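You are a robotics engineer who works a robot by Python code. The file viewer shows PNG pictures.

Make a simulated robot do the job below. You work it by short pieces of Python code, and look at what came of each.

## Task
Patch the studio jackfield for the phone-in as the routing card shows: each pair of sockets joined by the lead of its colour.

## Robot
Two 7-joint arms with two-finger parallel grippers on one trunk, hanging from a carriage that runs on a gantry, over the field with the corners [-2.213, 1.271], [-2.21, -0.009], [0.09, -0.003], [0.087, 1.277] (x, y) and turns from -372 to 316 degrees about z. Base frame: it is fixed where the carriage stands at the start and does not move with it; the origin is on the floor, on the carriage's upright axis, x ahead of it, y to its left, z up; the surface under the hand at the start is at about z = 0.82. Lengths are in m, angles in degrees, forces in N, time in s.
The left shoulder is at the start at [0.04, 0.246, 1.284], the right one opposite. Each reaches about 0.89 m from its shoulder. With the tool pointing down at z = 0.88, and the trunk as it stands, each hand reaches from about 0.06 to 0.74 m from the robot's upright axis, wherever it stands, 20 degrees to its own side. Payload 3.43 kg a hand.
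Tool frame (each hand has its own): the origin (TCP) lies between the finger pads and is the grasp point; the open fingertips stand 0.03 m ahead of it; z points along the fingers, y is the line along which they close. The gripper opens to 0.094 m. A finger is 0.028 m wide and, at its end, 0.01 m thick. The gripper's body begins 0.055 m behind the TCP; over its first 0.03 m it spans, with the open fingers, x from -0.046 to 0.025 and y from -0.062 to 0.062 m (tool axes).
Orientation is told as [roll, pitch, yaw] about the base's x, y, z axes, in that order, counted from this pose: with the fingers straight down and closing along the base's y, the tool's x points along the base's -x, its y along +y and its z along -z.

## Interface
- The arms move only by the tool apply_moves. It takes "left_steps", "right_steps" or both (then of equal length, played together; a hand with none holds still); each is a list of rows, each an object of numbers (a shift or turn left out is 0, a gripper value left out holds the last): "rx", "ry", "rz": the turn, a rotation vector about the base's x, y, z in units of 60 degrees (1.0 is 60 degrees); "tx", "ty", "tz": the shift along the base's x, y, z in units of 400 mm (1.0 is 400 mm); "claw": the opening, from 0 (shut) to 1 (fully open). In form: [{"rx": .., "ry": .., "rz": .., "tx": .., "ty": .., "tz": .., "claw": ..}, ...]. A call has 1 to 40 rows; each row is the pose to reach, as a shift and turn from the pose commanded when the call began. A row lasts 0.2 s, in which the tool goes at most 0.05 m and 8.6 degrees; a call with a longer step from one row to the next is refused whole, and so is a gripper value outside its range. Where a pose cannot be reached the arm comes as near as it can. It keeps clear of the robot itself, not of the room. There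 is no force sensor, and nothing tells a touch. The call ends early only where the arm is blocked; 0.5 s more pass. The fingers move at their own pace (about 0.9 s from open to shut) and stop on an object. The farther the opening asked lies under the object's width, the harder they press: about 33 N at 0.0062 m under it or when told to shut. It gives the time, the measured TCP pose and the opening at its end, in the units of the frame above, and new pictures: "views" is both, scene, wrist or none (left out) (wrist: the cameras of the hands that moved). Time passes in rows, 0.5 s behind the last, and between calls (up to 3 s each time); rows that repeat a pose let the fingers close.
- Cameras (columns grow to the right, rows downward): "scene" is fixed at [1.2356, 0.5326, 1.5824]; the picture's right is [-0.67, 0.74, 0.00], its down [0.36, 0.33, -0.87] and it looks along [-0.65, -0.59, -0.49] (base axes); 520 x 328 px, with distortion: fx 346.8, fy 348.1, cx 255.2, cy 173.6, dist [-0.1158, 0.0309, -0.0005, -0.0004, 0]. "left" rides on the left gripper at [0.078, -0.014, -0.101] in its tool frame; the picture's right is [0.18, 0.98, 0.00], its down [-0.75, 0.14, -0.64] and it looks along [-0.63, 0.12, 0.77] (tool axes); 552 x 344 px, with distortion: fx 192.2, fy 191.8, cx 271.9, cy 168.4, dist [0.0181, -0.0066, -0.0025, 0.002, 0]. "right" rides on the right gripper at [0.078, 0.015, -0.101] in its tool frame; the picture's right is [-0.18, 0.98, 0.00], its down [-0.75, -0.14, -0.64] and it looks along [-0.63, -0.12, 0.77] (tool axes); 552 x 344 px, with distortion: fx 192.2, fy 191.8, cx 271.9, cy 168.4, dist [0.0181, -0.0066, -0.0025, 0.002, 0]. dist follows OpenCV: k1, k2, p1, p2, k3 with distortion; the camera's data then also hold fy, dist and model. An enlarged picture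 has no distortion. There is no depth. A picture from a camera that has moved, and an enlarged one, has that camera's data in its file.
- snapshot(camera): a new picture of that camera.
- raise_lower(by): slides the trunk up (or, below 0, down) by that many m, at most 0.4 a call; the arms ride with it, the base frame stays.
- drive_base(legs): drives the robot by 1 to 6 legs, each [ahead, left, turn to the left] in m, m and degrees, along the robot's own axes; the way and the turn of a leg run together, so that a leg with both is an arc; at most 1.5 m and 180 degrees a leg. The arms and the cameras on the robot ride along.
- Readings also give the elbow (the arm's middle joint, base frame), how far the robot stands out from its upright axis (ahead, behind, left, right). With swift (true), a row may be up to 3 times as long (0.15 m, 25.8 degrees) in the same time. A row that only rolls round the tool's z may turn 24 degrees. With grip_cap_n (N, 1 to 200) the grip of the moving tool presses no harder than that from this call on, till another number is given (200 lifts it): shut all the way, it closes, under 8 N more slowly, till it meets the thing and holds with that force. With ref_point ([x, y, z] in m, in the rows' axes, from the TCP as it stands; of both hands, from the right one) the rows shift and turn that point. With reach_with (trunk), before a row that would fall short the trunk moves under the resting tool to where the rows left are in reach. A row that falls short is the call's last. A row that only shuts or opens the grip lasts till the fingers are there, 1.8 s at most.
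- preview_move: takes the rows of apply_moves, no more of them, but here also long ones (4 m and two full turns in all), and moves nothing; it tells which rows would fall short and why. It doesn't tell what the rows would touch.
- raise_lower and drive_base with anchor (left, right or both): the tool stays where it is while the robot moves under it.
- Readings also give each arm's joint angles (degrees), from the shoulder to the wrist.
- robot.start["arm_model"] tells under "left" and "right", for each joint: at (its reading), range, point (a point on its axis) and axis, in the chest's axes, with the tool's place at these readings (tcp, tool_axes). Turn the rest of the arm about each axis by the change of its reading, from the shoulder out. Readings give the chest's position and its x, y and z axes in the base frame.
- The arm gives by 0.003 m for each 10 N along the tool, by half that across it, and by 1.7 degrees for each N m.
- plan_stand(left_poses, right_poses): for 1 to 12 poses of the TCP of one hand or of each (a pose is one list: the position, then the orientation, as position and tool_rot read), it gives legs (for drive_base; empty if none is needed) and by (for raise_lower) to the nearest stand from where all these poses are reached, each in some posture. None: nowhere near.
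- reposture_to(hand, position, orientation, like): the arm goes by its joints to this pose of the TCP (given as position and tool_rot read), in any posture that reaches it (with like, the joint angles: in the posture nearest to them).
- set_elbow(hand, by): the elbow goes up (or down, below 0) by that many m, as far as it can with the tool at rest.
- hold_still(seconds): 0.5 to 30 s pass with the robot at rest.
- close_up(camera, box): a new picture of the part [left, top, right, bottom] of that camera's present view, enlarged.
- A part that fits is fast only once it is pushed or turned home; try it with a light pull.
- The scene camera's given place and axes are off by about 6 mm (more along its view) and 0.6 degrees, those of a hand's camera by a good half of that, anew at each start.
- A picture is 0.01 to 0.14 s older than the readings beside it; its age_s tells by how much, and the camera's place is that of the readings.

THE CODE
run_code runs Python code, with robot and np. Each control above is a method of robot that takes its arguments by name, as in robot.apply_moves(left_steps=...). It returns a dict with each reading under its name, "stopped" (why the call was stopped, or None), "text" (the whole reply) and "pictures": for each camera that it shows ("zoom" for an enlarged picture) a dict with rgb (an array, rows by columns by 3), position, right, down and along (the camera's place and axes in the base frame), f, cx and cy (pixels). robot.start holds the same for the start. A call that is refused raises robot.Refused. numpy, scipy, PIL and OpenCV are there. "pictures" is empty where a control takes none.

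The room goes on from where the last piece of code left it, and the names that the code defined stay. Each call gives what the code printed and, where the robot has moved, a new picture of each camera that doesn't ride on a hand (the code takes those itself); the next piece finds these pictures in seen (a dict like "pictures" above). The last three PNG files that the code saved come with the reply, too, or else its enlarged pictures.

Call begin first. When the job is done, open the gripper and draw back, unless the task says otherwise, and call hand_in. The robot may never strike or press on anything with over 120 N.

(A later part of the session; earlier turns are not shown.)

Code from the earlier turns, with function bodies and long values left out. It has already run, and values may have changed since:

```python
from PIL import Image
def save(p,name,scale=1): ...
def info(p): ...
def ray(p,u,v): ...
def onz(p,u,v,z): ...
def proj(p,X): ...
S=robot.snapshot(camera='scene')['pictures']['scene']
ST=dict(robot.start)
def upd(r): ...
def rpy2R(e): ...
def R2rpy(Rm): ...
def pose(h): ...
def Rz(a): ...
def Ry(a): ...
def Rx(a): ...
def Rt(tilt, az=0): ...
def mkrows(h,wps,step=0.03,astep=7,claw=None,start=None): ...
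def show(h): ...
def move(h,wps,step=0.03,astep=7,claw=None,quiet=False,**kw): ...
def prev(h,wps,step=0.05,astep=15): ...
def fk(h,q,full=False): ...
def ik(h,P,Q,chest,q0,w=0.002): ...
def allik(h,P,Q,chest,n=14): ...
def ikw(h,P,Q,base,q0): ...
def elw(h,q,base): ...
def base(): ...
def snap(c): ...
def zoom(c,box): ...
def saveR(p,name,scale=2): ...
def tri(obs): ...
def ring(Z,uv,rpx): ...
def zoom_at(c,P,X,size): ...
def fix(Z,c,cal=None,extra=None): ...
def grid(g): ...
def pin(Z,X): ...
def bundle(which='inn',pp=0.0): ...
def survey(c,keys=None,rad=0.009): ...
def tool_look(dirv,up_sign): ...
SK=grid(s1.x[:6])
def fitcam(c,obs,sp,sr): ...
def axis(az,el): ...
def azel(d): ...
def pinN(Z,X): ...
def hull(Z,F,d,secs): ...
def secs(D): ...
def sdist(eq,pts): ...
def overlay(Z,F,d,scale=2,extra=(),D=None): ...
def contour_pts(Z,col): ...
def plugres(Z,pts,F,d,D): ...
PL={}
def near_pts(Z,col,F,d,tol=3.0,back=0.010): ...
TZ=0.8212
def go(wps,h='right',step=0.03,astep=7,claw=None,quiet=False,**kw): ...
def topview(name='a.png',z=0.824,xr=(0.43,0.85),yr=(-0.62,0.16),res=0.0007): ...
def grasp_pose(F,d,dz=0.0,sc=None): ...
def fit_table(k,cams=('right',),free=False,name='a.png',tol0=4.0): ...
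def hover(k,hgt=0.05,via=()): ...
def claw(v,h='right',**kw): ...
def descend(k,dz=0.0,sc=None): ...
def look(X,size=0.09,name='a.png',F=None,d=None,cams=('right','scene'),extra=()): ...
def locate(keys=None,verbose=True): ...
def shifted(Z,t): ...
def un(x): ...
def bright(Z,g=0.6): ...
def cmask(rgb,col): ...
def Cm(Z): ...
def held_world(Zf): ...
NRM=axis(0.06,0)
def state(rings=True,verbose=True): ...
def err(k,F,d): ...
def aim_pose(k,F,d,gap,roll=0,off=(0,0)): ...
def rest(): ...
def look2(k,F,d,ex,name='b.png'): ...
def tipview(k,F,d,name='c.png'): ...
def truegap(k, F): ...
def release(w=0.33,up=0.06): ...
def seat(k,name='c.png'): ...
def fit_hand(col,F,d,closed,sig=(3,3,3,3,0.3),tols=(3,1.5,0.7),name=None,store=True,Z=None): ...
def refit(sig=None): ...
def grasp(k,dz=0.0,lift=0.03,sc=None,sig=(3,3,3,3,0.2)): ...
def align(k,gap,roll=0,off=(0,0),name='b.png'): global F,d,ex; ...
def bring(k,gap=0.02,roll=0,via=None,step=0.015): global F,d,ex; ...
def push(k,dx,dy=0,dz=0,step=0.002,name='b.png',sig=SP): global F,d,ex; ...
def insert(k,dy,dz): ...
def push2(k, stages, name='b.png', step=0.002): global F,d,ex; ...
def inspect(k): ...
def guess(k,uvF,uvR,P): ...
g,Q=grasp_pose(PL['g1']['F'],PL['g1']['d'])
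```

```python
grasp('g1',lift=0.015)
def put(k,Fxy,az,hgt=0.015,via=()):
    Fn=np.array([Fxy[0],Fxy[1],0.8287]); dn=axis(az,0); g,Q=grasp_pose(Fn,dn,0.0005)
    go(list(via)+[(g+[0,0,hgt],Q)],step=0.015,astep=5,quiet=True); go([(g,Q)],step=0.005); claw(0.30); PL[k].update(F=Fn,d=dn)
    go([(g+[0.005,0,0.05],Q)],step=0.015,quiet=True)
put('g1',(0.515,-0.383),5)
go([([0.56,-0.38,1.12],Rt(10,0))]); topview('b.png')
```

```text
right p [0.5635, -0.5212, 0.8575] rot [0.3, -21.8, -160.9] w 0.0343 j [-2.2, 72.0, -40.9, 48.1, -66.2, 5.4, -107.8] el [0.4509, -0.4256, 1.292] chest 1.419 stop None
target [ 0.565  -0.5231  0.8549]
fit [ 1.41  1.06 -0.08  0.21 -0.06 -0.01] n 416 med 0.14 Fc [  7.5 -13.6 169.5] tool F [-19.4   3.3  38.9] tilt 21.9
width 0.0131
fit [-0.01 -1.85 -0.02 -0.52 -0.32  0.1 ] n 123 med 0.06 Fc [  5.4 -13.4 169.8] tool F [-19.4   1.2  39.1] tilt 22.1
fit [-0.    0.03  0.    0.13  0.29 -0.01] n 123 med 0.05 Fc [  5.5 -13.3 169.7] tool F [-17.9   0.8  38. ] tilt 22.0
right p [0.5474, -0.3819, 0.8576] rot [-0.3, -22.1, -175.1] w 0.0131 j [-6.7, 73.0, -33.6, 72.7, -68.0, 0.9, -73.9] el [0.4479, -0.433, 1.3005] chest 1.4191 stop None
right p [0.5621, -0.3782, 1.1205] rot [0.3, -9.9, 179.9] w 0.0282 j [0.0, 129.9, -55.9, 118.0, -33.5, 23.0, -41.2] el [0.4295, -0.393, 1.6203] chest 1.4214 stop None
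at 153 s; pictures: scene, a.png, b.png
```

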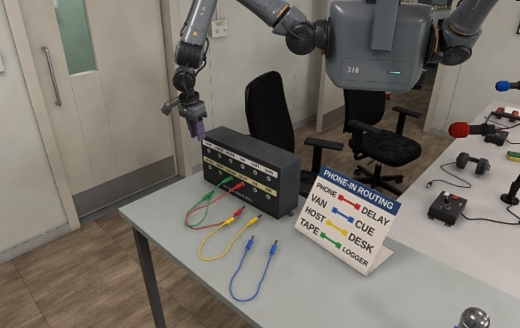

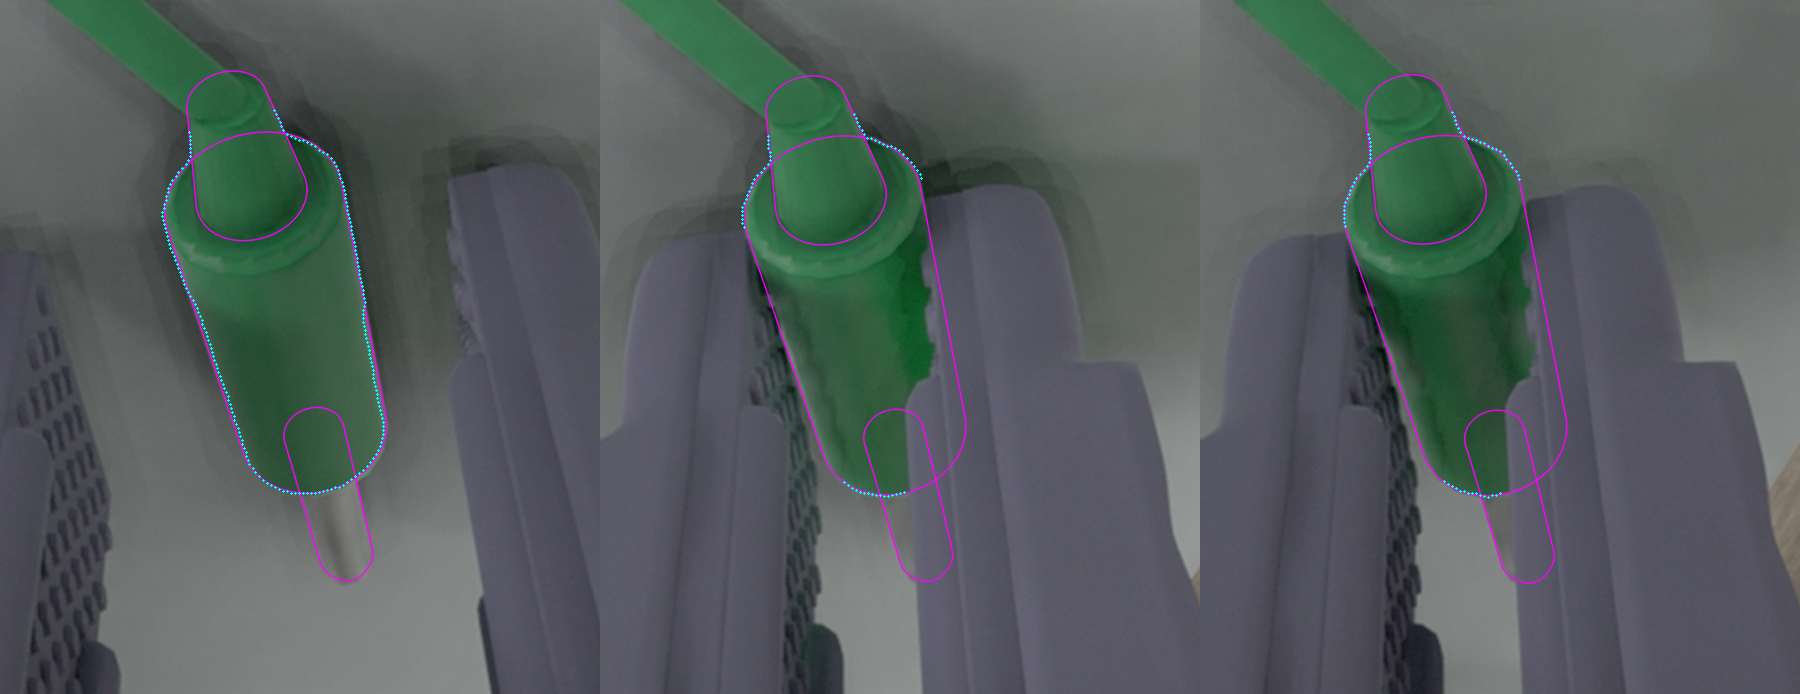

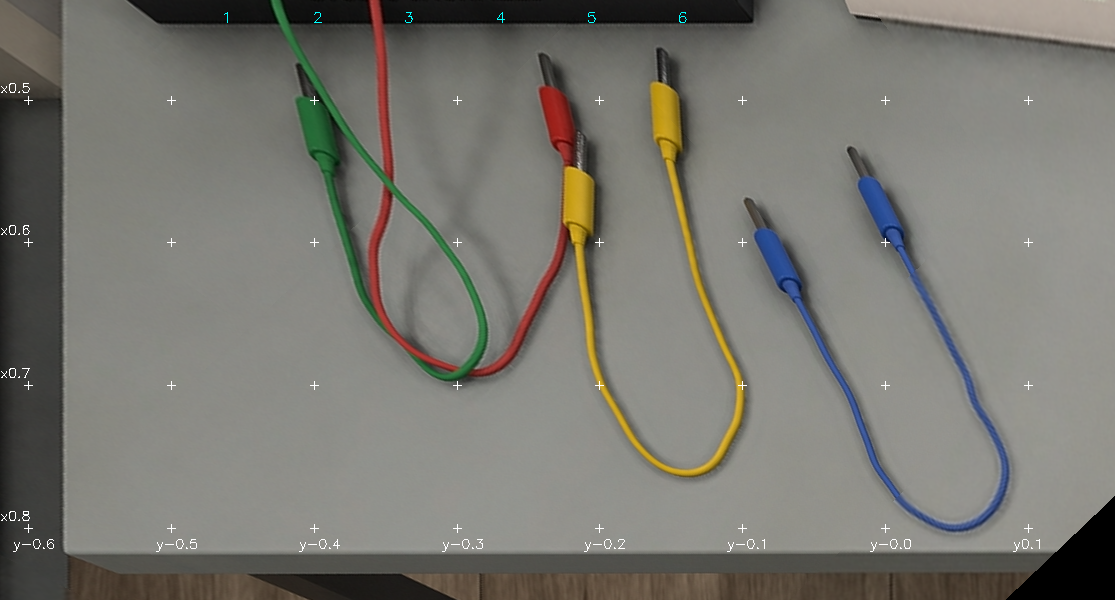

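```python
def cable_at(col,X,rad=0.016,name='a.png'):
    Pf=fix(snap('right'),'right'); Z=fix(zoom_at('right',Pf,X,0.09),'right'); v,u=np.nonzero(cmask(Z['rgb'],col))
    D=Z['along']+np.outer((u-Z['cx'])/Z['f'],Z['right'])+np.outer((v-Z['cy'])/Z['f'],Z['down']); W=Z['position']+D*((X[2]-Z['position'][2])/D[:,2])[:,None]
    c=np.array(X,float)
    for i in range(3):
        m=np.linalg.norm(W-c,axis=1)<rad; cc=W[m].mean(0); t=np.linalg.svd(W[m]-cc,full_matrices=False)[2][0]; c=cc+t*((c-cc)@t)
    Image.fromarray(overlay(bright(Z),None,None,2,[c,c+t*0.014,c-t*0.014])).save(name); print(c,np.degrees(np.arctan2(t[1],t[0]))); return c,t
go([([0.70,-0.18,1.05],Rt(0,-40)),([0.748,-0.113,0.90],Rt(0,-53))],claw=0.3); rest()
c,t=cable_at('yellow',[0.748,-0.113,0.8237])
```

```text
right p [0.7455, -0.1154, 0.8982] rot [0.1, 0.2, 127.2] w 0.0282 j [47.0, 52.6, -65.3, 61.5, -68.1, -16.2, -1.9] el [0.5423, -0.2825, 1.2749] chest 1.4201 stop None
[ 0.7463 -0.1155  0.8237] 145.2852161092974
at 159 s; pictures: scene, a.png
```

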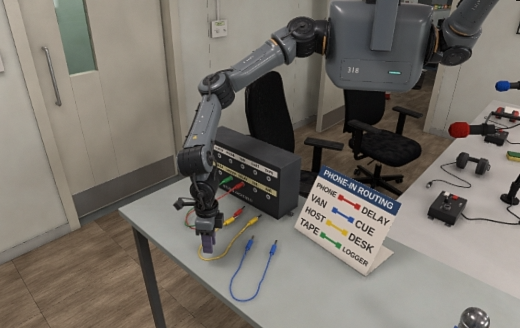

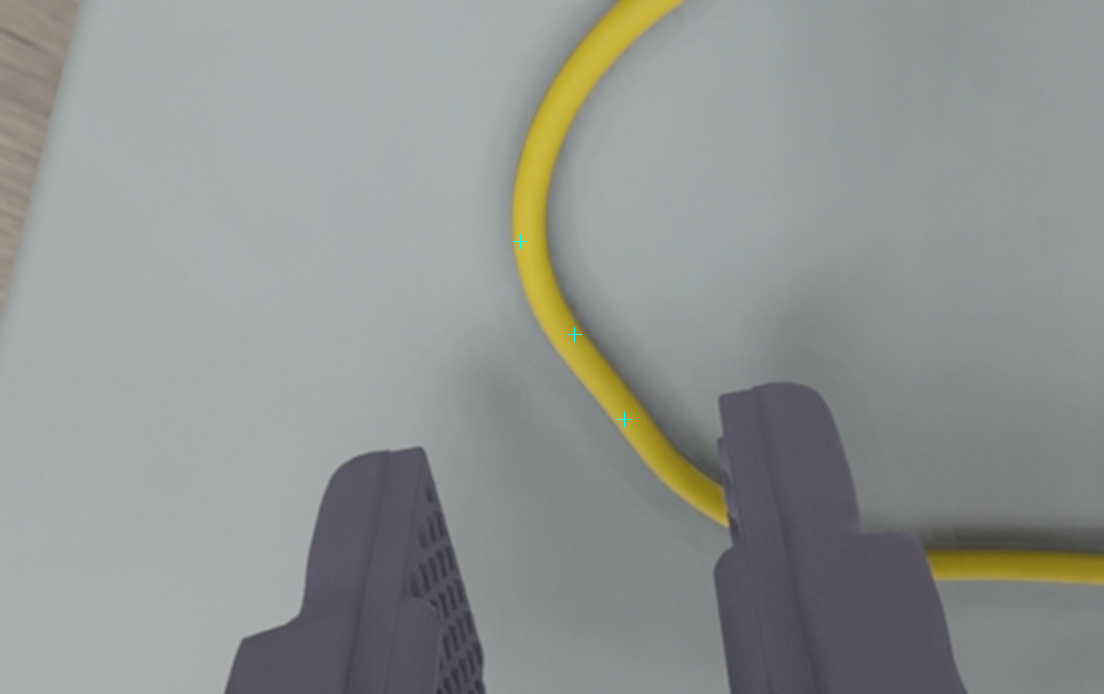

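```python
Qc=Rt(0,-35)
go([([c[0],c[1],0.865],Qc)],step=0.012,astep=4,quiet=True); go([([c[0],c[1],0.8512],Qc)],step=0.004)
claw(0.0,grip_cap_n=18); upd(robot.hold_still(seconds=0.8)); print(ST['right_width'])
p,Q=pose('right'); go([(p+[-0.003,0,0.04],Q)],step=0.01); rest()
look(pose('right')[0]+[0,0,-0.025],0.1,'a.png');
```

```text
right p [0.7453, -0.1161, 0.851] rot [0.0, 0.2, 145.1] w 0.0282 j [46.9, 47.8, -71.1, 52.0, -61.1, -12.5, -23.7] el [0.5414, -0.2596, 1.2565] chest 1.4201 stop None
0.004
right p [0.7426, -0.1154, 0.8906] rot [0.0, 0.1, 145.1] w 0.004 j [48.0, 52.8, -68.9, 61.3, -66.0, -14.3, -19.1] el [0.5433, -0.2806, 1.2759] chest 1.42 stop None
at 166 s; pictures: scene, a.png
```

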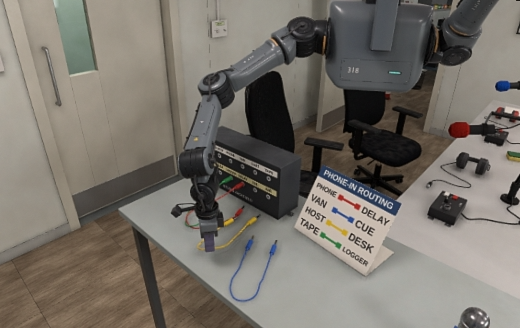

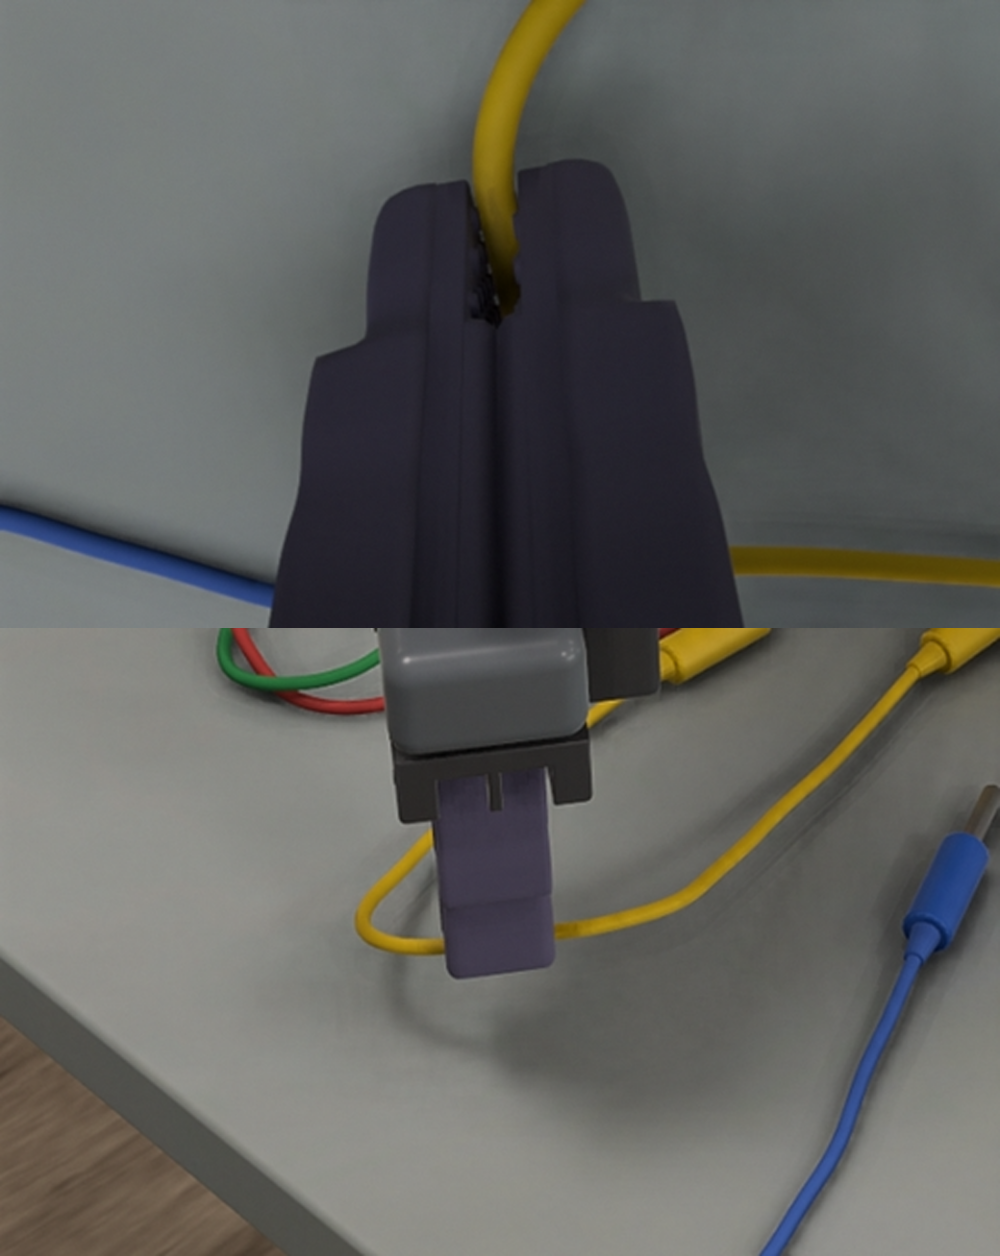

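```python
go([([0.72,-0.125,0.97],Rt(0,-50)),([0.66,-0.14,1.05],Rt(0,-70)),([0.60,-0.15,1.12],Rt(0,-85)),([0.59,-0.15,1.24],Rt(0,-90))],step=0.013,astep=4)
upd(robot.hold_still(seconds=2)); print(ST['right_width']); saveR(zoom('scene',[140,70,330,280]),'a.png',2)
```

```text
Traceback (most recent call last):
  File "code51", line 2, in <module>
    go([([0.72,-0.125,0.97],Rt(0,-50)),([0.66,-0.14,1.05],Rt(0,-70)),([0.60,-0.15,1.12],Rt(0,-85)),([0.59,-0.15,1.24],Rt(0,-90))],step=0.013,astep=4)
    ~~^^^^^^^^^^^^^^^^^^^^^^^^^^^^^^^^^^^^^^^^^^^^^^^^^^^^^^^^^^^^^^^^^^^^^^^^^^^^^^^^^^^^^^^^^^^^^^^^^^^^^^^^^^^^^^^^^^^^^^^^^^^^^^^^^^^^^^^^^^^^^^^
  File "code20", line 5, in go
    if 'every row is in reach' not in t: raise RuntimeError(t[:400])
                                         ^^^^^^^^^^^^^^^^^^^^^^^^^^^
RuntimeError: right hand would fall short: row 27, 28, 29, 30, 31, 32, 33 (row 27: joint 3, 5 at its end (1 is at the shoulder); short by 0.005 m and 0.0 degrees; another posture of the arm reaches the last pose; with reach_with the robot looks for a place from which the rows are in reach)
at 166 s; pictures: scene
```

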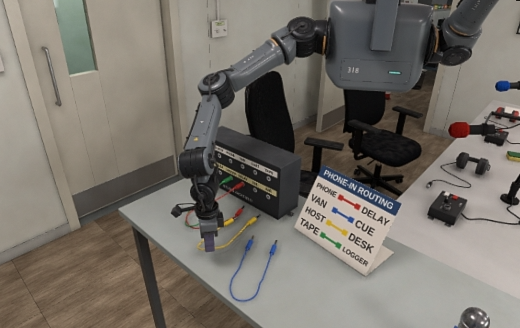

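```python
wp=[([0.72,-0.125,0.97],Ry(-10)@Rt(0,-50)),([0.66,-0.14,1.05],Ry(-15)@Rt(0,-70)),([0.61,-0.15,1.12],Ry(-20)@Rt(0,-85)),([0.61,-0.15,1.24],Ry(-20)@Rt(0,-90))]
prev('right',wp,0.02,5)
wp2=[([0.72,-0.125,0.97],Rt(0,-50)),([0.66,-0.14,1.05],Rt(0,-70)),([0.61,-0.15,1.12],Rt(0,-85))]
prev('right',wp2,0.02,5);
```

```text
right hand would fall short: row 18, 19, 20, 21, 22 (row 18: joint 5 at its end (1 is at the shoulder); short by 0.019 m and 1.0 degrees; another posture of the arm reaches the last pose; with reach_with the robot looks for a place from which the rows are in reach)
every row is in reach
at 166 s; pictures: scene
```

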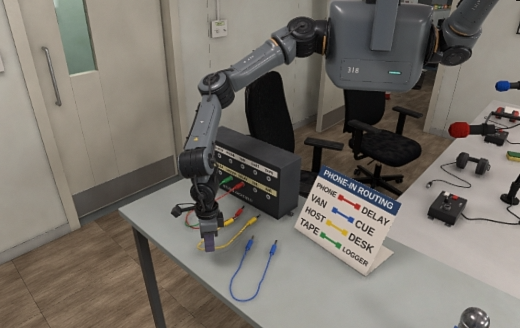

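```python
go(wp2,step=0.012,astep=4)
upd(robot.raise_lower(by=0.13)); show('right')
upd(robot.hold_still(seconds=2)); print(ST['right_width']); saveR(zoom('scene',[140,70,330,280]),'a.png',2)
```

```text
right p [0.6137, -0.1498, 1.1208] rot [0.2, -0.1, 95.0] w 0.004 j [97.7, 83.3, -104.4, 120.4, -83.8, -2.4, 67.1] el [0.5024, -0.4082, 1.4195] chest 1.4197 stop None
right p [0.6129, -0.1508, 1.251] rot [0.1, -0.1, 95.0] w 0.004 j [97.8, 83.5, -104.3, 120.7, -83.9, -2.4, 67.1] el [0.5024, -0.412, 1.549] chest 1.5481 stop None
0.004
at 176 s; pictures: scene, a.png
```

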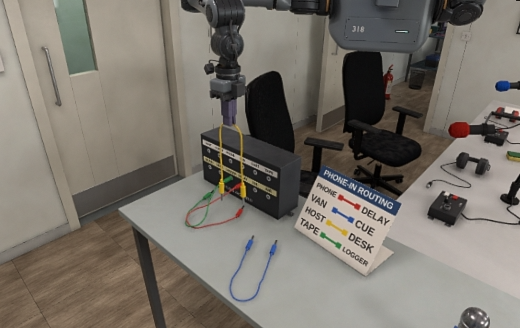

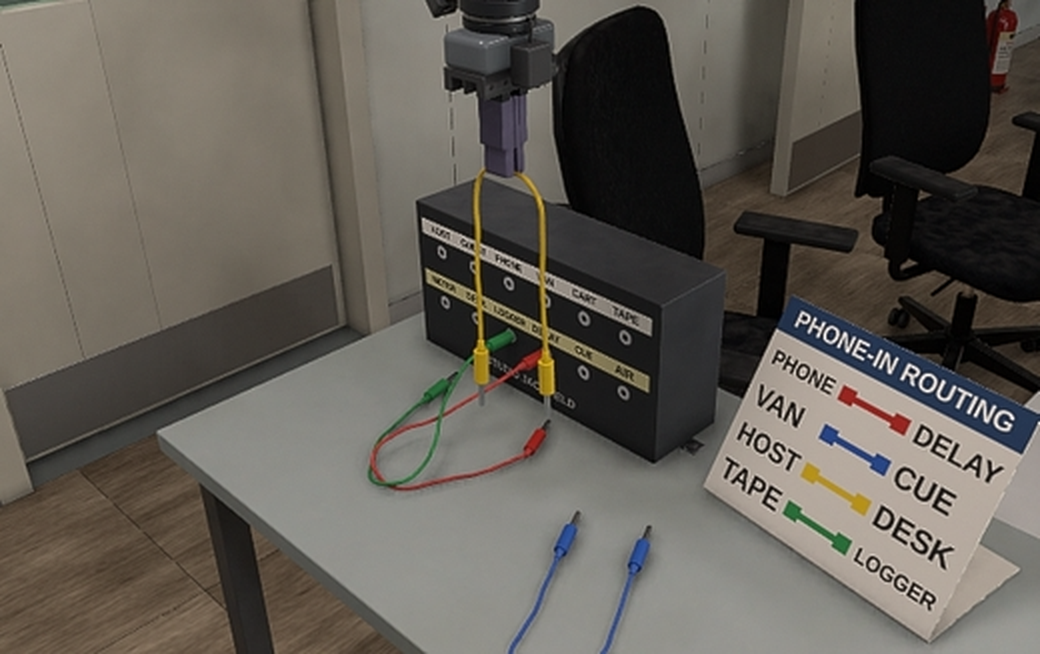

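```python
go([([0.60,-0.33,1.25],Rt(0,-90)),([0.56,-0.49,1.25],Rt(0,-90))],step=0.012,astep=4)
upd(robot.raise_lower(by=-0.10)); upd(robot.hold_still(seconds=3)); show('right')
Zs_=fix(zoom('scene',[140,70,260,220]),'scene'); saveR(Zs_,'a.png',2); Pr=fix(snap('right'),'right'); saveR(Pr,'b.png',2)
```

```text
Traceback (most recent call last):
  File "code54", line 2, in <module>
    go([([0.60,-0.33,1.25],Rt(0,-90)),([0.56,-0.49,1.25],Rt(0,-90))],step=0.012,astep=4)
    ~~^^^^^^^^^^^^^^^^^^^^^^^^^^^^^^^^^^^^^^^^^^^^^^^^^^^^^^^^^^^^^^^^^^^^^^^^^^^^^^^^^^
  File "code20", line 5, in go
    if 'every row is in reach' not in t: raise RuntimeError(t[:400])
                                         ^^^^^^^^^^^^^^^^^^^^^^^^^^^
RuntimeError: right hand would fall short: row 3, 4, 5, 6, 7, 8, 9, 10, 11, 12, 13, 14, 15, 16, 17, 18, 19, 20, 21, 22, 23, 24, 25, 26, 27, 28, 29 (row 3: joint 5 at its end (1 is at the shoulder); short by 0.005 m and 0.0 degrees; another posture of the arm reaches the last pose; with reach_with the robot looks for a place from which the rows are in reach)
at 180 s; pictures: scene
```

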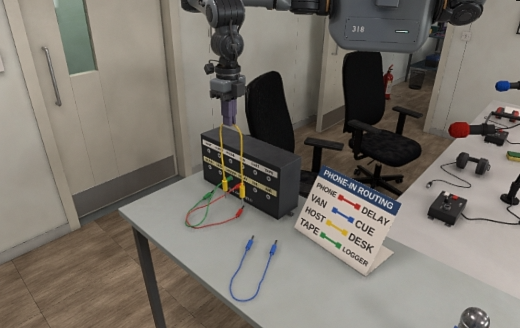

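```python
r=upd(robot.set_elbow(hand='right',by=0.12)); show('right')
prev('right',[([0.60,-0.33,1.25],Rt(0,-90)),([0.56,-0.49,1.25],Rt(0,-90))],0.02,5);
```

```text
right p [0.6128, -0.1509, 1.2513] rot [0.2, -0.1, 95.0] w 0.004 j [134.9, 79.5, -146.1, 121.5, -76.3, 0.5, 68.4] el [0.5049, -0.4024, 1.5867] chest 1.5491 stop None
right hand would fall short: row 2, 3, 4, 5, 6, 7, 8, 9, 10, 11, 12, 13, 14, 15, 16, 17, 18 (row 2: joint 3, 5 at its end (1 is at the shoulder); short by 0.006 m and 0.0 degrees; another posture of the arm reaches the last pose; with reach_with the robot looks for a place from which the rows are in reach)
at 185 s; pictures: scene
```

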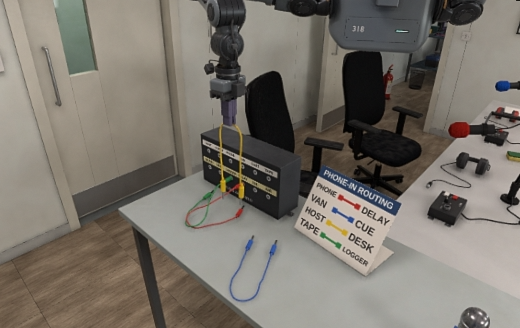

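```python
def fkw(h,q,b=None):
    b=b or base(); P,Q=fk(h,q); return Rz(b[2])@P+[b[0],b[1],b[3]],Rz(b[2])@Q
q0=np.array(ST['right_joint angles']); print(fkw('right',q0)[0])
for tgt in ([0.613,-0.151,1.251],[0.62,-0.25,1.26],[0.62,-0.35,1.26]):
    q,e,mg=ikw('right',tgt,Rt(0,-90),base(),[20,115,-50,120,-60,10,50]); print(tgt,q.round(0),round(e,4),round(mg),elw('right',q,base()).round(2))
    for s_ in np.linspace(0,1,6):
        P_,Q_=fkw('right',q0+(q-q0)*s_); print('    ',P_.round(3),Q_[:,2].round(2))
```

```text
[ 0.6126 -0.1514  1.2509]
[0.613, -0.151, 1.251] [ 100.   83. -107.  121.  -84.   -3.   72.] 0.0003 0 [ 0.5  -0.41  1.55]
     [ 0.613 -0.151  1.251] [-0. -0. -1.]
     [ 0.612 -0.148  1.25 ] [-0.01  0.   -1.  ]
     [ 0.611 -0.146  1.25 ] [-0.01  0.   -1.  ]
     [ 0.611 -0.146  1.25 ] [-0.01  0.   -1.  ]
     [ 0.612 -0.148  1.25 ] [-0.  0. -1.]
     [ 0.613 -0.151  1.251] [ 0.  0. -1.]
[0.62, -0.25, 1.26] [  1. 117. -29. 122. -53.  10.  62.] 0.0001 22 [ 0.45 -0.42  1.69]
     [ 0.613 -0.151  1.251] [-0. -0. -1.]
     [ 0.581 -0.141  1.216] [-0.11  0.14 -0.98]
     [ 0.571 -0.17   1.203] [-0.13  0.22 -0.97]
     [ 0.579 -0.22   1.211] [-0.09  0.2  -0.98]
     [ 0.598 -0.259  1.237] [-0.03  0.1  -0.99]
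     [ 0.62 -0.25  1.26] [-0.  0. -1.]
[0.62, -0.35, 1.26] [ 19. 120. -54. 115. -50.  13.  46.] 0.0001 27 [ 0.4  -0.45  1.69]
     [ 0.613 -0.151  1.251] [-0. -0. -1.]
     [ 0.582 -0.149  1.209] [-0.13  0.14 -0.98]
     [ 0.569 -0.185  1.188] [-0.16  0.23 -0.96]
     [ 0.572 -0.248  1.189] [-0.12  0.23 -0.97]
     [ 0.589 -0.315  1.217] [-0.06  0.13 -0.99]
     [ 0.62 -0.35  1.26] [-0.  0. -1.]
at 185 s; pictures: none, as the robot has not moved
```

```python
upd(robot.raise_lower(by=0.05))
r=upd(robot.reposture_to(hand='right',position=[0.62,-0.25,1.31],orientation=[float(v) for v in R2rpy(Rt(0,-90))],like=[1,117,-29,122,-53,10,62])); show('right')
upd(robot.hold_still(seconds=2)); saveR(zoom('scene',[130,50,330,280]),'a.png',2)
```

```text
right p [0.619, -0.2505, 1.3076] rot [0.0, 0.1, 90.1] w 0.004 j [2.8, 115.8, -29.7, 121.7, -54.8, 9.0, 62.1] el [0.4508, -0.4222, 1.7329] chest 1.5986 stop None
at 196 s; pictures: scene, a.png
```

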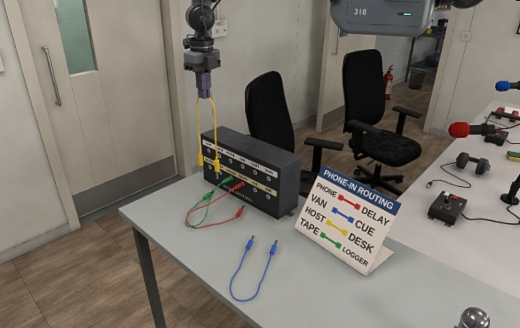

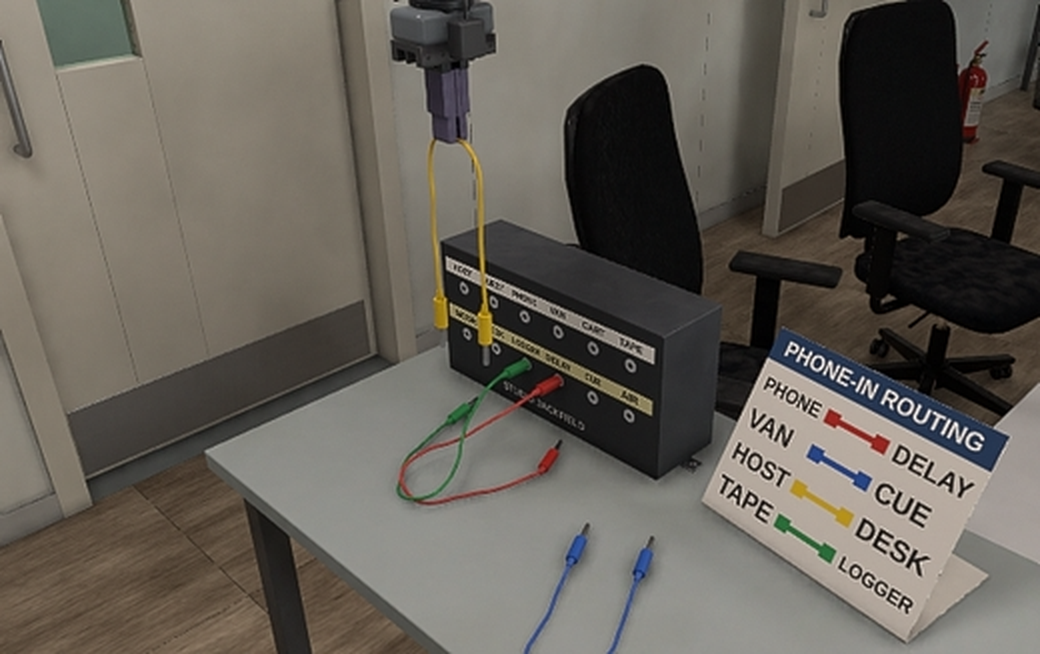

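```python
go([([0.58,-0.42,1.33],Rt(0,-90)),([0.50,-0.485,1.33],Rt(0,-90))],step=0.012,astep=4)
upd(robot.raise_lower(by=-0.18)); upd(robot.hold_still(seconds=4)); show('right')
Zs_=fix(zoom('scene',[140,70,260,220]),'scene'); saveR(Zs_,'a.png',2); Zr_=fix(zoom('right',[200,20,350,140]),'right'); saveR(Zr_,'b.png',2)
```

```text
right p [0.5003, -0.4878, 1.3326] rot [0.2, -0.2, 90.1] w 0.004 j [23.0, 140.2, -85.4, 119.7, -27.7, 20.1, 29.0] el [0.3181, -0.4275, 1.8205] chest 1.5991 stop None
right p [0.501, -0.4867, 1.1529] rot [0.2, -0.2, 90.1] w 0.004 j [22.5, 140.2, -85.4, 119.7, -27.2, 20.1, 29.1] el [0.321, -0.4279, 1.6408] chest 1.4195 stop None
at 212 s; pictures: scene, a.png, b.png
```

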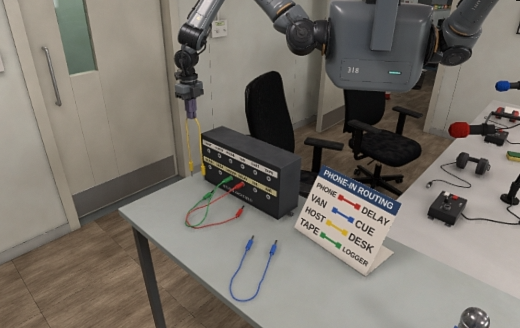

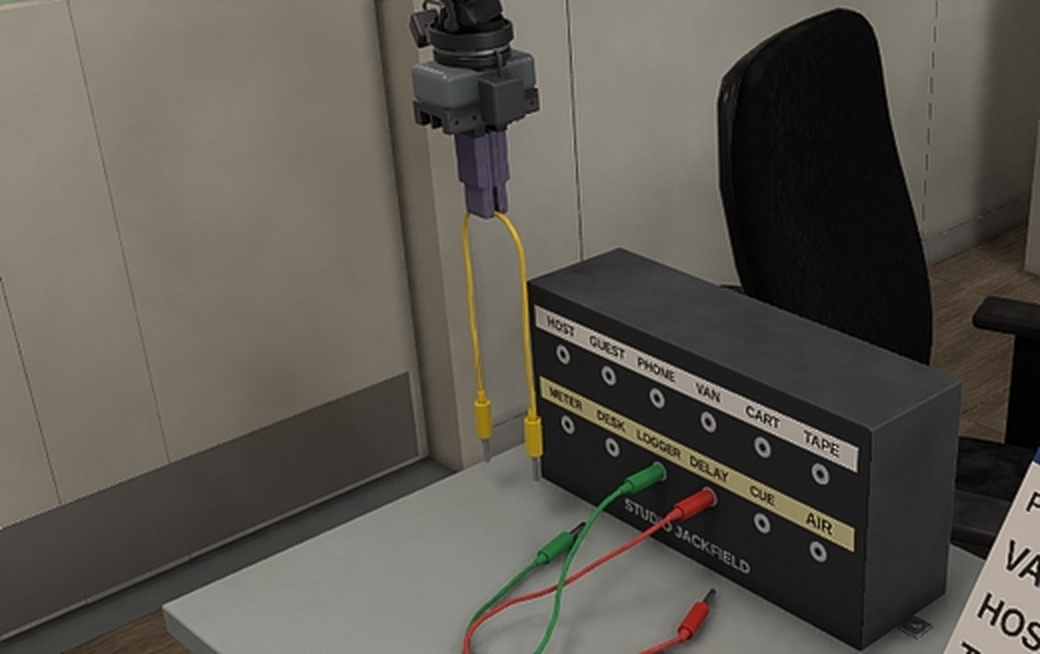

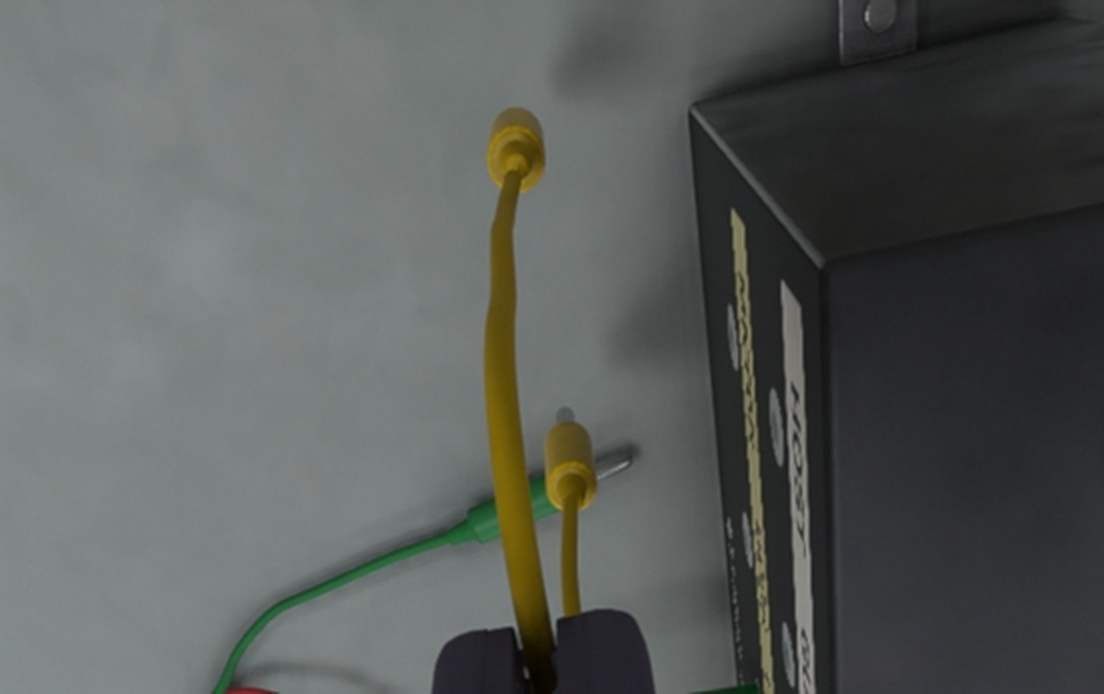

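```python
h2=lambda u,v:(u/2-.25,v/2-.25)
print(tri([(Zs_,*h2(487,462)),(Zr_,*h2(517,116))]),tri([(Zs_,*h2(537,481)),(Zr_,*h2(565,412))]))
wl=[([0.505,-0.487,1.128],Rt(0,-90)),([0.55,-0.487,1.108],Rt(0,-90)),([0.61,-0.487,1.075],Ry(-5)@Rt(0,-90)),([0.68,-0.487,1.01],Ry(-10)@Rt(0,-90)),([0.73,-0.487,0.93],Ry(-15)@Rt(0,-90)),([0.745,-0.487,0.865],Ry(-15)@Rt(0,-90))]
prev('right',wl,0.02,5);
```

```text
(array([ 0.4997, -0.5225,  0.8589]), [0.7, 0.7]) (array([ 0.5011, -0.4409,  0.872 ]), [2.3, 2.3])
every row is in reach
at 215 s; pictures: scene
```

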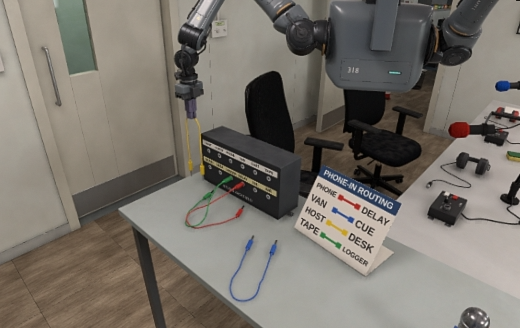

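```python
Y=-0.487
go([([0.495,Y,1.122],Rt(0,-90)),([0.515,Y,1.100],Rt(0,-90)),([0.56,Y,1.080],Rt(0,-90)),([0.61,Y,1.05],Ry(-5)@Rt(0,-90)),([0.67,Y,0.99],Ry(-10)@Rt(0,-90))],step=0.008,astep=4)
rest(); saveR(zoom('scene',[120,110,250,240]),'a.png',2)
```

```text
right p [0.6694, -0.4866, 0.9887] rot [-10.3, 0.1, 89.9] w 0.004 j [21.7, 104.3, -80.1, 87.1, -23.5, 10.6, 30.4] el [0.4341, -0.4591, 1.4727] chest 1.4195 stop None
at 225 s; pictures: scene, a.png
```

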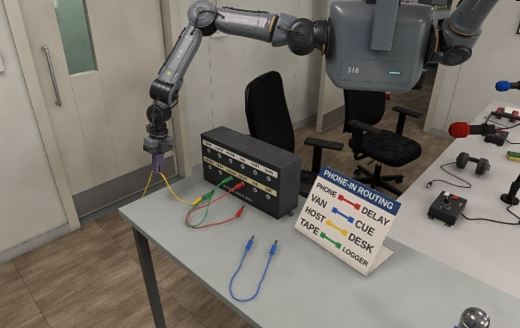

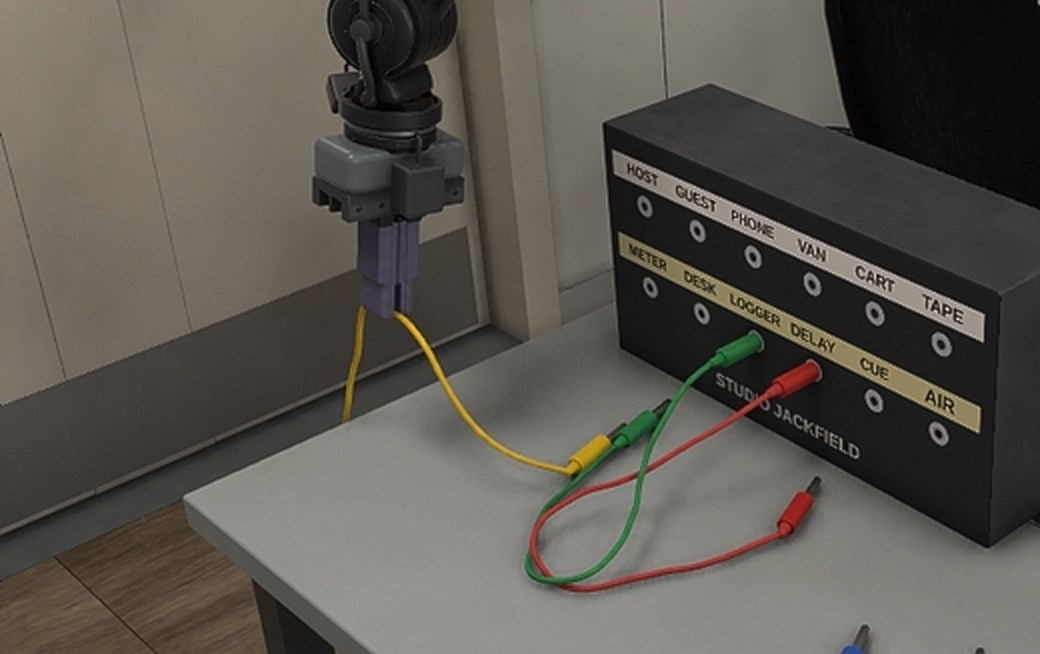

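```python
go([([0.65,-0.51,1.05],Ry(-5)@Rt(0,-90)),([0.62,-0.51,1.11],Rt(0,-90)),([0.61,-0.49,1.17],Rt(0,-90))],step=0.006,astep=4)
upd(robot.hold_still(seconds=2)); print(ST['right_width']); saveR(zoom('scene',[120,80,250,240]),'a.png',2)
```

```text
right p [0.6099, -0.4918, 1.1703] rot [0.0, -0.1, 89.9] w 0.004 j [20.4, 129.7, -69.5, 102.6, -40.8, 27.8, 29.3] el [0.3677, -0.439, 1.6058] chest 1.4195 stop None
0.004
at 237 s; pictures: scene, a.png
```

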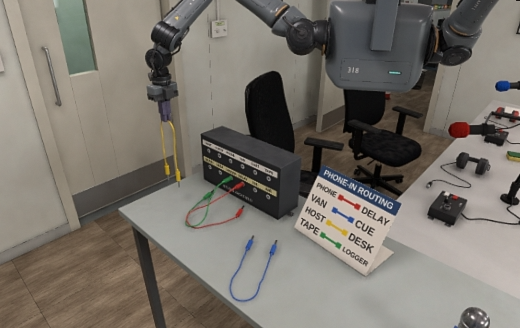

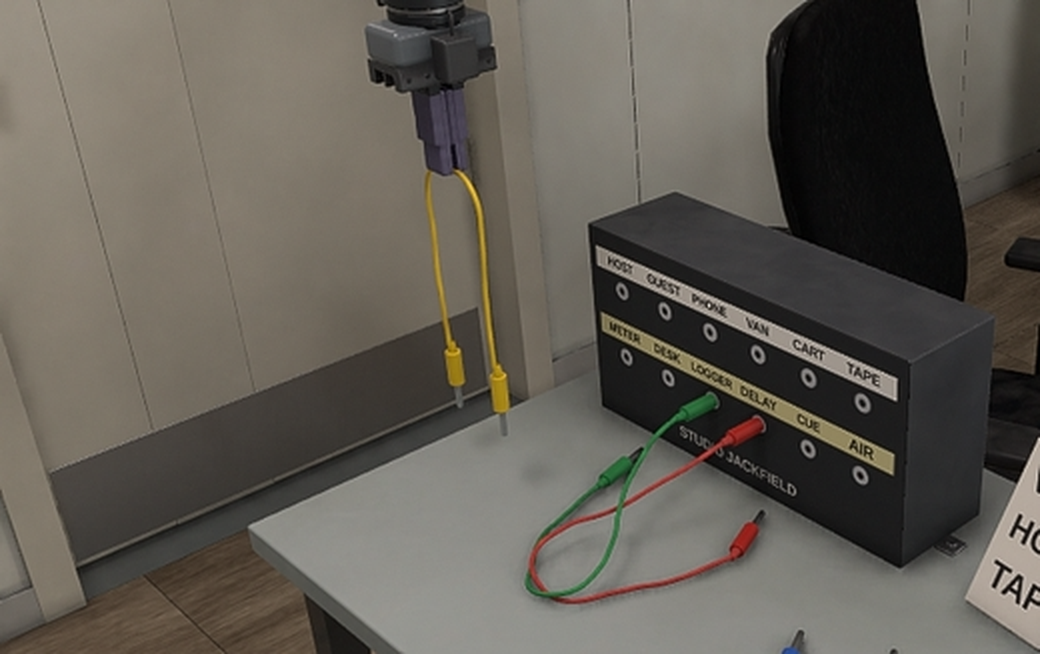

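```python
upd(robot.raise_lower(by=0.12)); go([([0.63,-0.40,1.27],Rt(0,-90)),([0.63,-0.28,1.26],Rt(0,-90))],step=0.012)
Lp=snap('left'); saveR(Lp,'a.png',2); saveR(snap('scene'),'b.png',2); print(info(Lp)); print(ST['stands out'],ST['left_position'],ST['left_elbow'])
```

```text
right p [0.6303, -0.2816, 1.2609] rot [0.0, -0.1, 89.9] w 0.004 j [12.9, 115.0, -37.7, 118.2, -58.3, 11.2, 55.5] el [0.4308, -0.438, 1.6705] chest 1.5393 stop None
{'position': array([0.2316, 0.5764, 1.6651]), 'right': array([-0.7172,  0.6969,  0.0011]), 'down': array([0.5348, 0.5492, 0.6422]), 'along': array([ 0.4469,  0.4612, -0.7666]), 'f': 192.2, 'cx': 271.9, 'cy': 168.4, 'fy': 191.8, 'dist': array([ 0.0181, -0.0066, -0.0025,  0.002 ,  0.    ]), 'model': 'radial', 'age_s': 0.091}
[0.588, 0.094, 0.503, 0.633] [0.2867, 0.6349, 1.5635] [0.163, 0.3598, 1.7845]
at 248 s; pictures: scene, a.png, b.png
```

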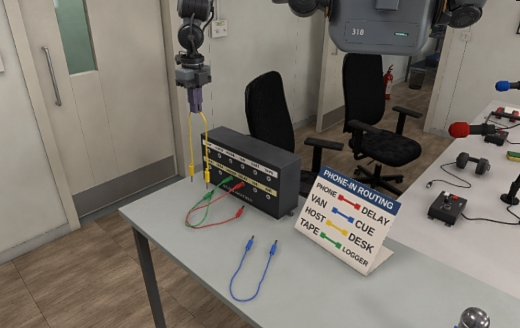

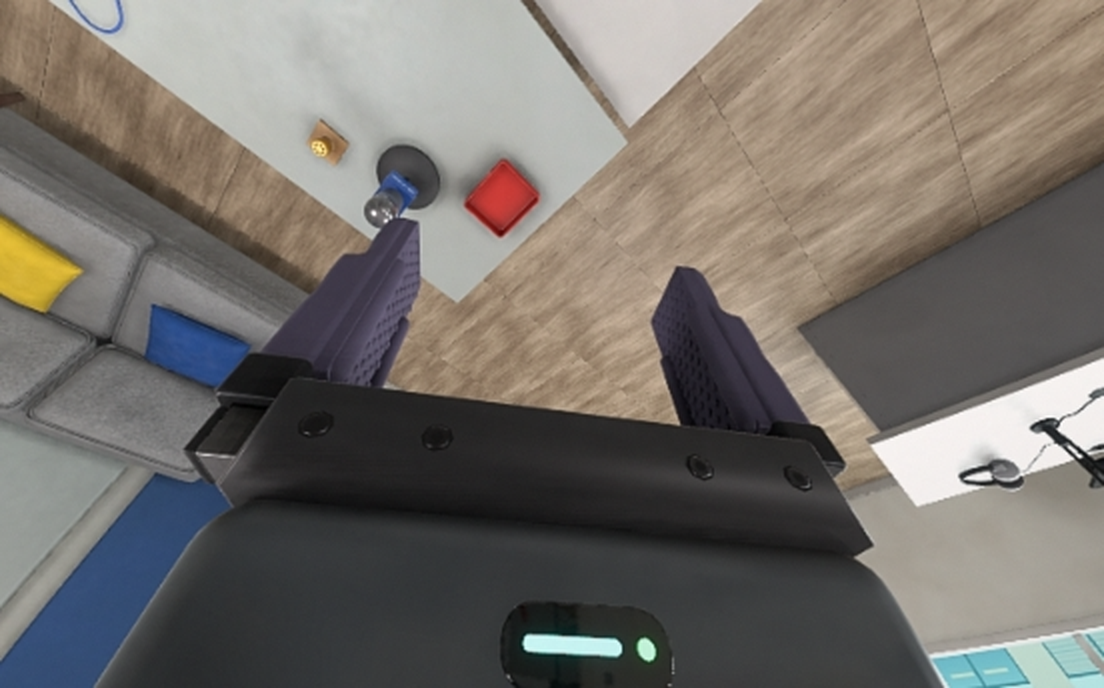

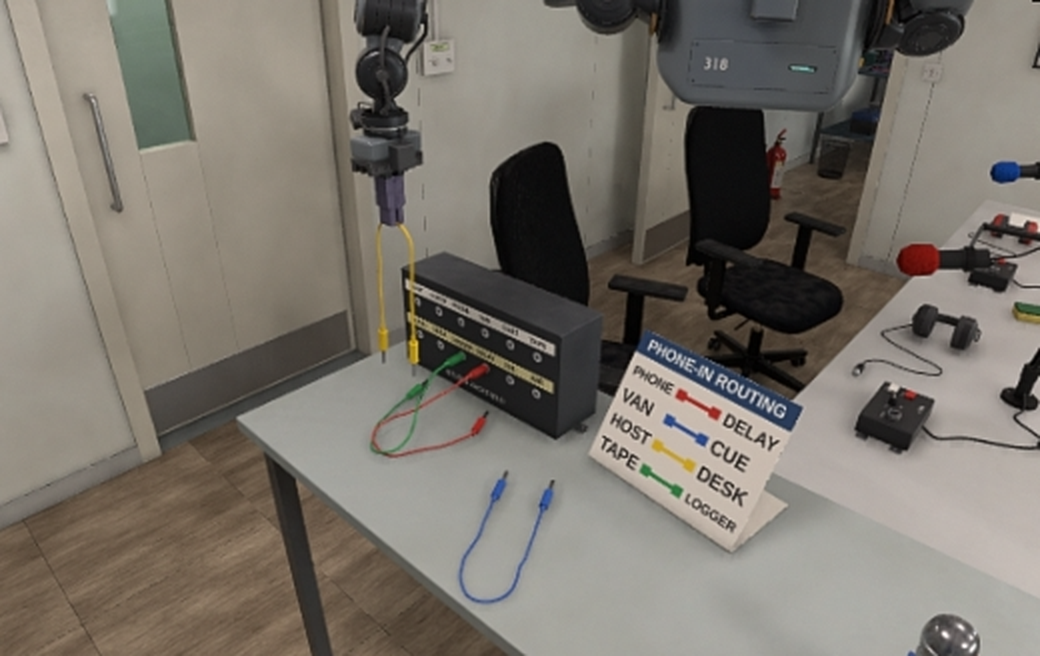

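```python
def drive_xy(dx,dy):
    h=np.radians(ST['robot x, y, heading'][2]); r=upd(robot.drive_base(legs=[[float(dx*np.cos(h)+dy*np.sin(h)),float(-dx*np.sin(h)+dy*np.cos(h)),0.0]]))
    print(ST['robot x, y, heading'],ST['chest position'],ST['stopped']); return r
drive_xy(-0.002,0.49); upd(robot.hold_still(seconds=4)); show('right')
saveR(snap('scene'),'a.png',2); saveR(snap('right'),'b.png',2)
Sf=fix(S,'scene'); print(onz(Sf,366,275,TZ),onz(Sf,295,228,TZ),onz(Sf,510,199,0.76))
```

```text
[0.0781, 0.4841, 35.4] [0.0775, 0.4855, 1.5408] None
right p [0.6301, 0.2079, 1.2606] rot [0.2, -0.1, 90.1] w 0.004 j [12.9, 115.0, -37.7, 118.2, -58.2, 11.2, 55.5] el [0.4343, 0.0498, 1.6657] chest 1.5408 stop None
[0.47   0.2733 0.8212] [ 0.4373 -0.0214  0.8212] [-0.4577  0.5359  0.76  ]
at 258 s; pictures: scene, a.png, b.png
```

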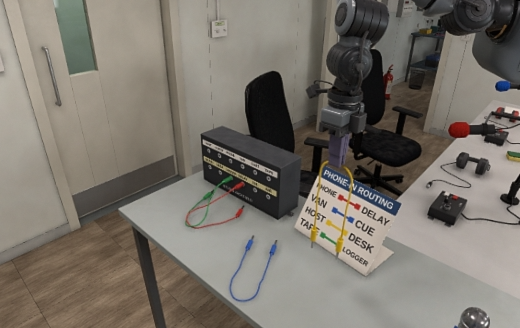

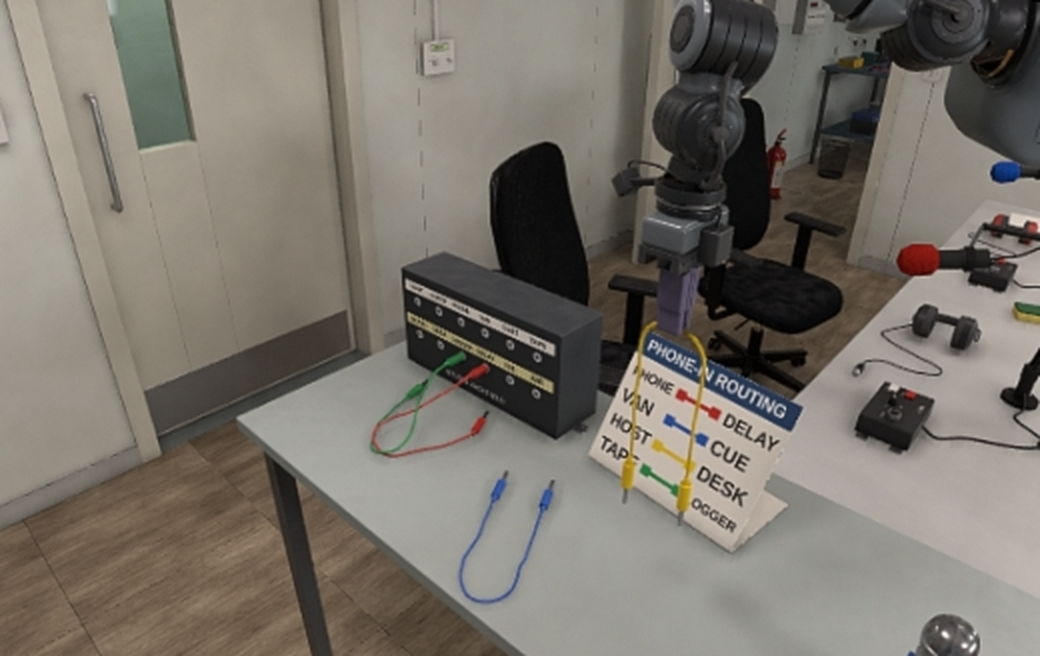

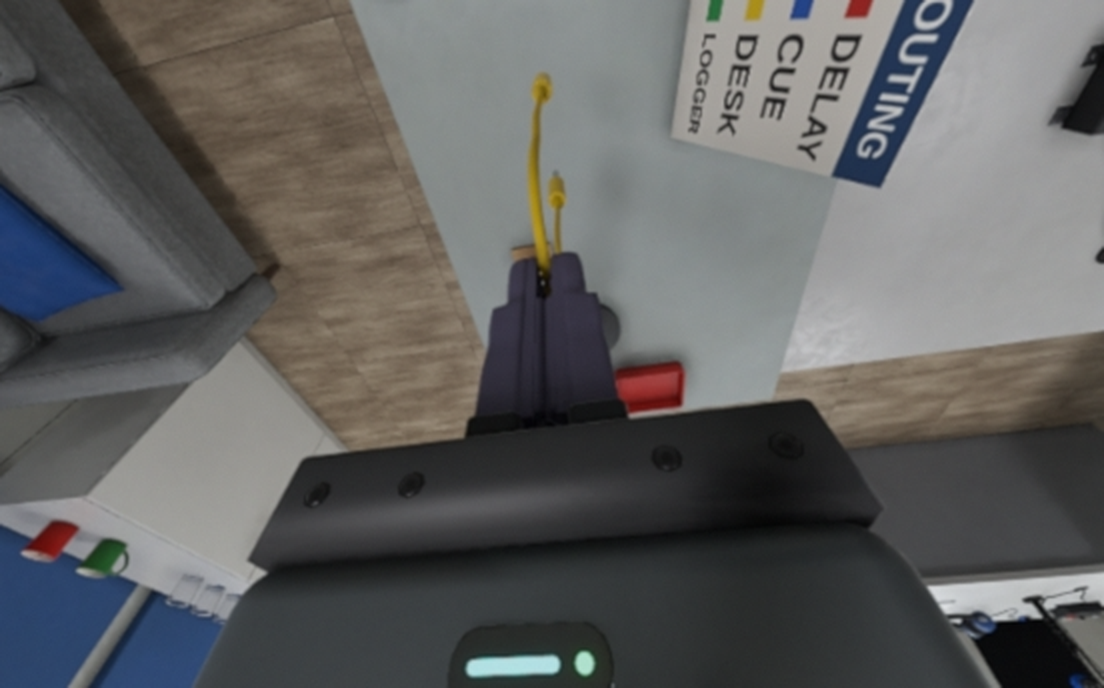

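```python
upd(robot.raise_lower(by=-0.11))
Y=0.215
go([([0.51,Y,1.135],Rt(0,-90))],step=0.008); upd(robot.hold_still(seconds=4))
go([([0.51,Y,1.12],Rt(0,-90)),([0.535,Y,1.106],Rt(0,-90)),([0.58,Y,1.094],Rt(0,-90)),([0.63,Y,1.073],Rt(0,-90)),([0.68,Y,1.035],Ry(-3)@Rt(0,-90)),([0.725,Y,0.98],Ry(-6)@Rt(0,-90)),([0.752,Y,0.915],Ry(-6)@Rt(0,-90)),([0.76,Y,0.862],Ry(-6)@Rt(0,-90))],step=0.013,astep=4)
rest(); saveR(snap('scene'),'a.png',2)
```

```text
right p [0.5098, 0.2145, 1.1334] rot [0.1, 0.0, 90.1] w 0.004 j [21.1, 124.4, -55.4, 140.3, -47.1, 0.5, 63.1] el [0.3898, 0.0458, 1.5959] chest 1.4302 stop None
right p [0.7599, 0.2164, 0.8627] rot [-6.4, 0.0, 90.1] w 0.004 j [23.6, 59.9, -42.9, 55.2, -55.1, -15.2, 12.6] el [0.4949, 0.1355, 1.2645] chest 1.4303 stop None
at 280 s; pictures: scene, a.png
```

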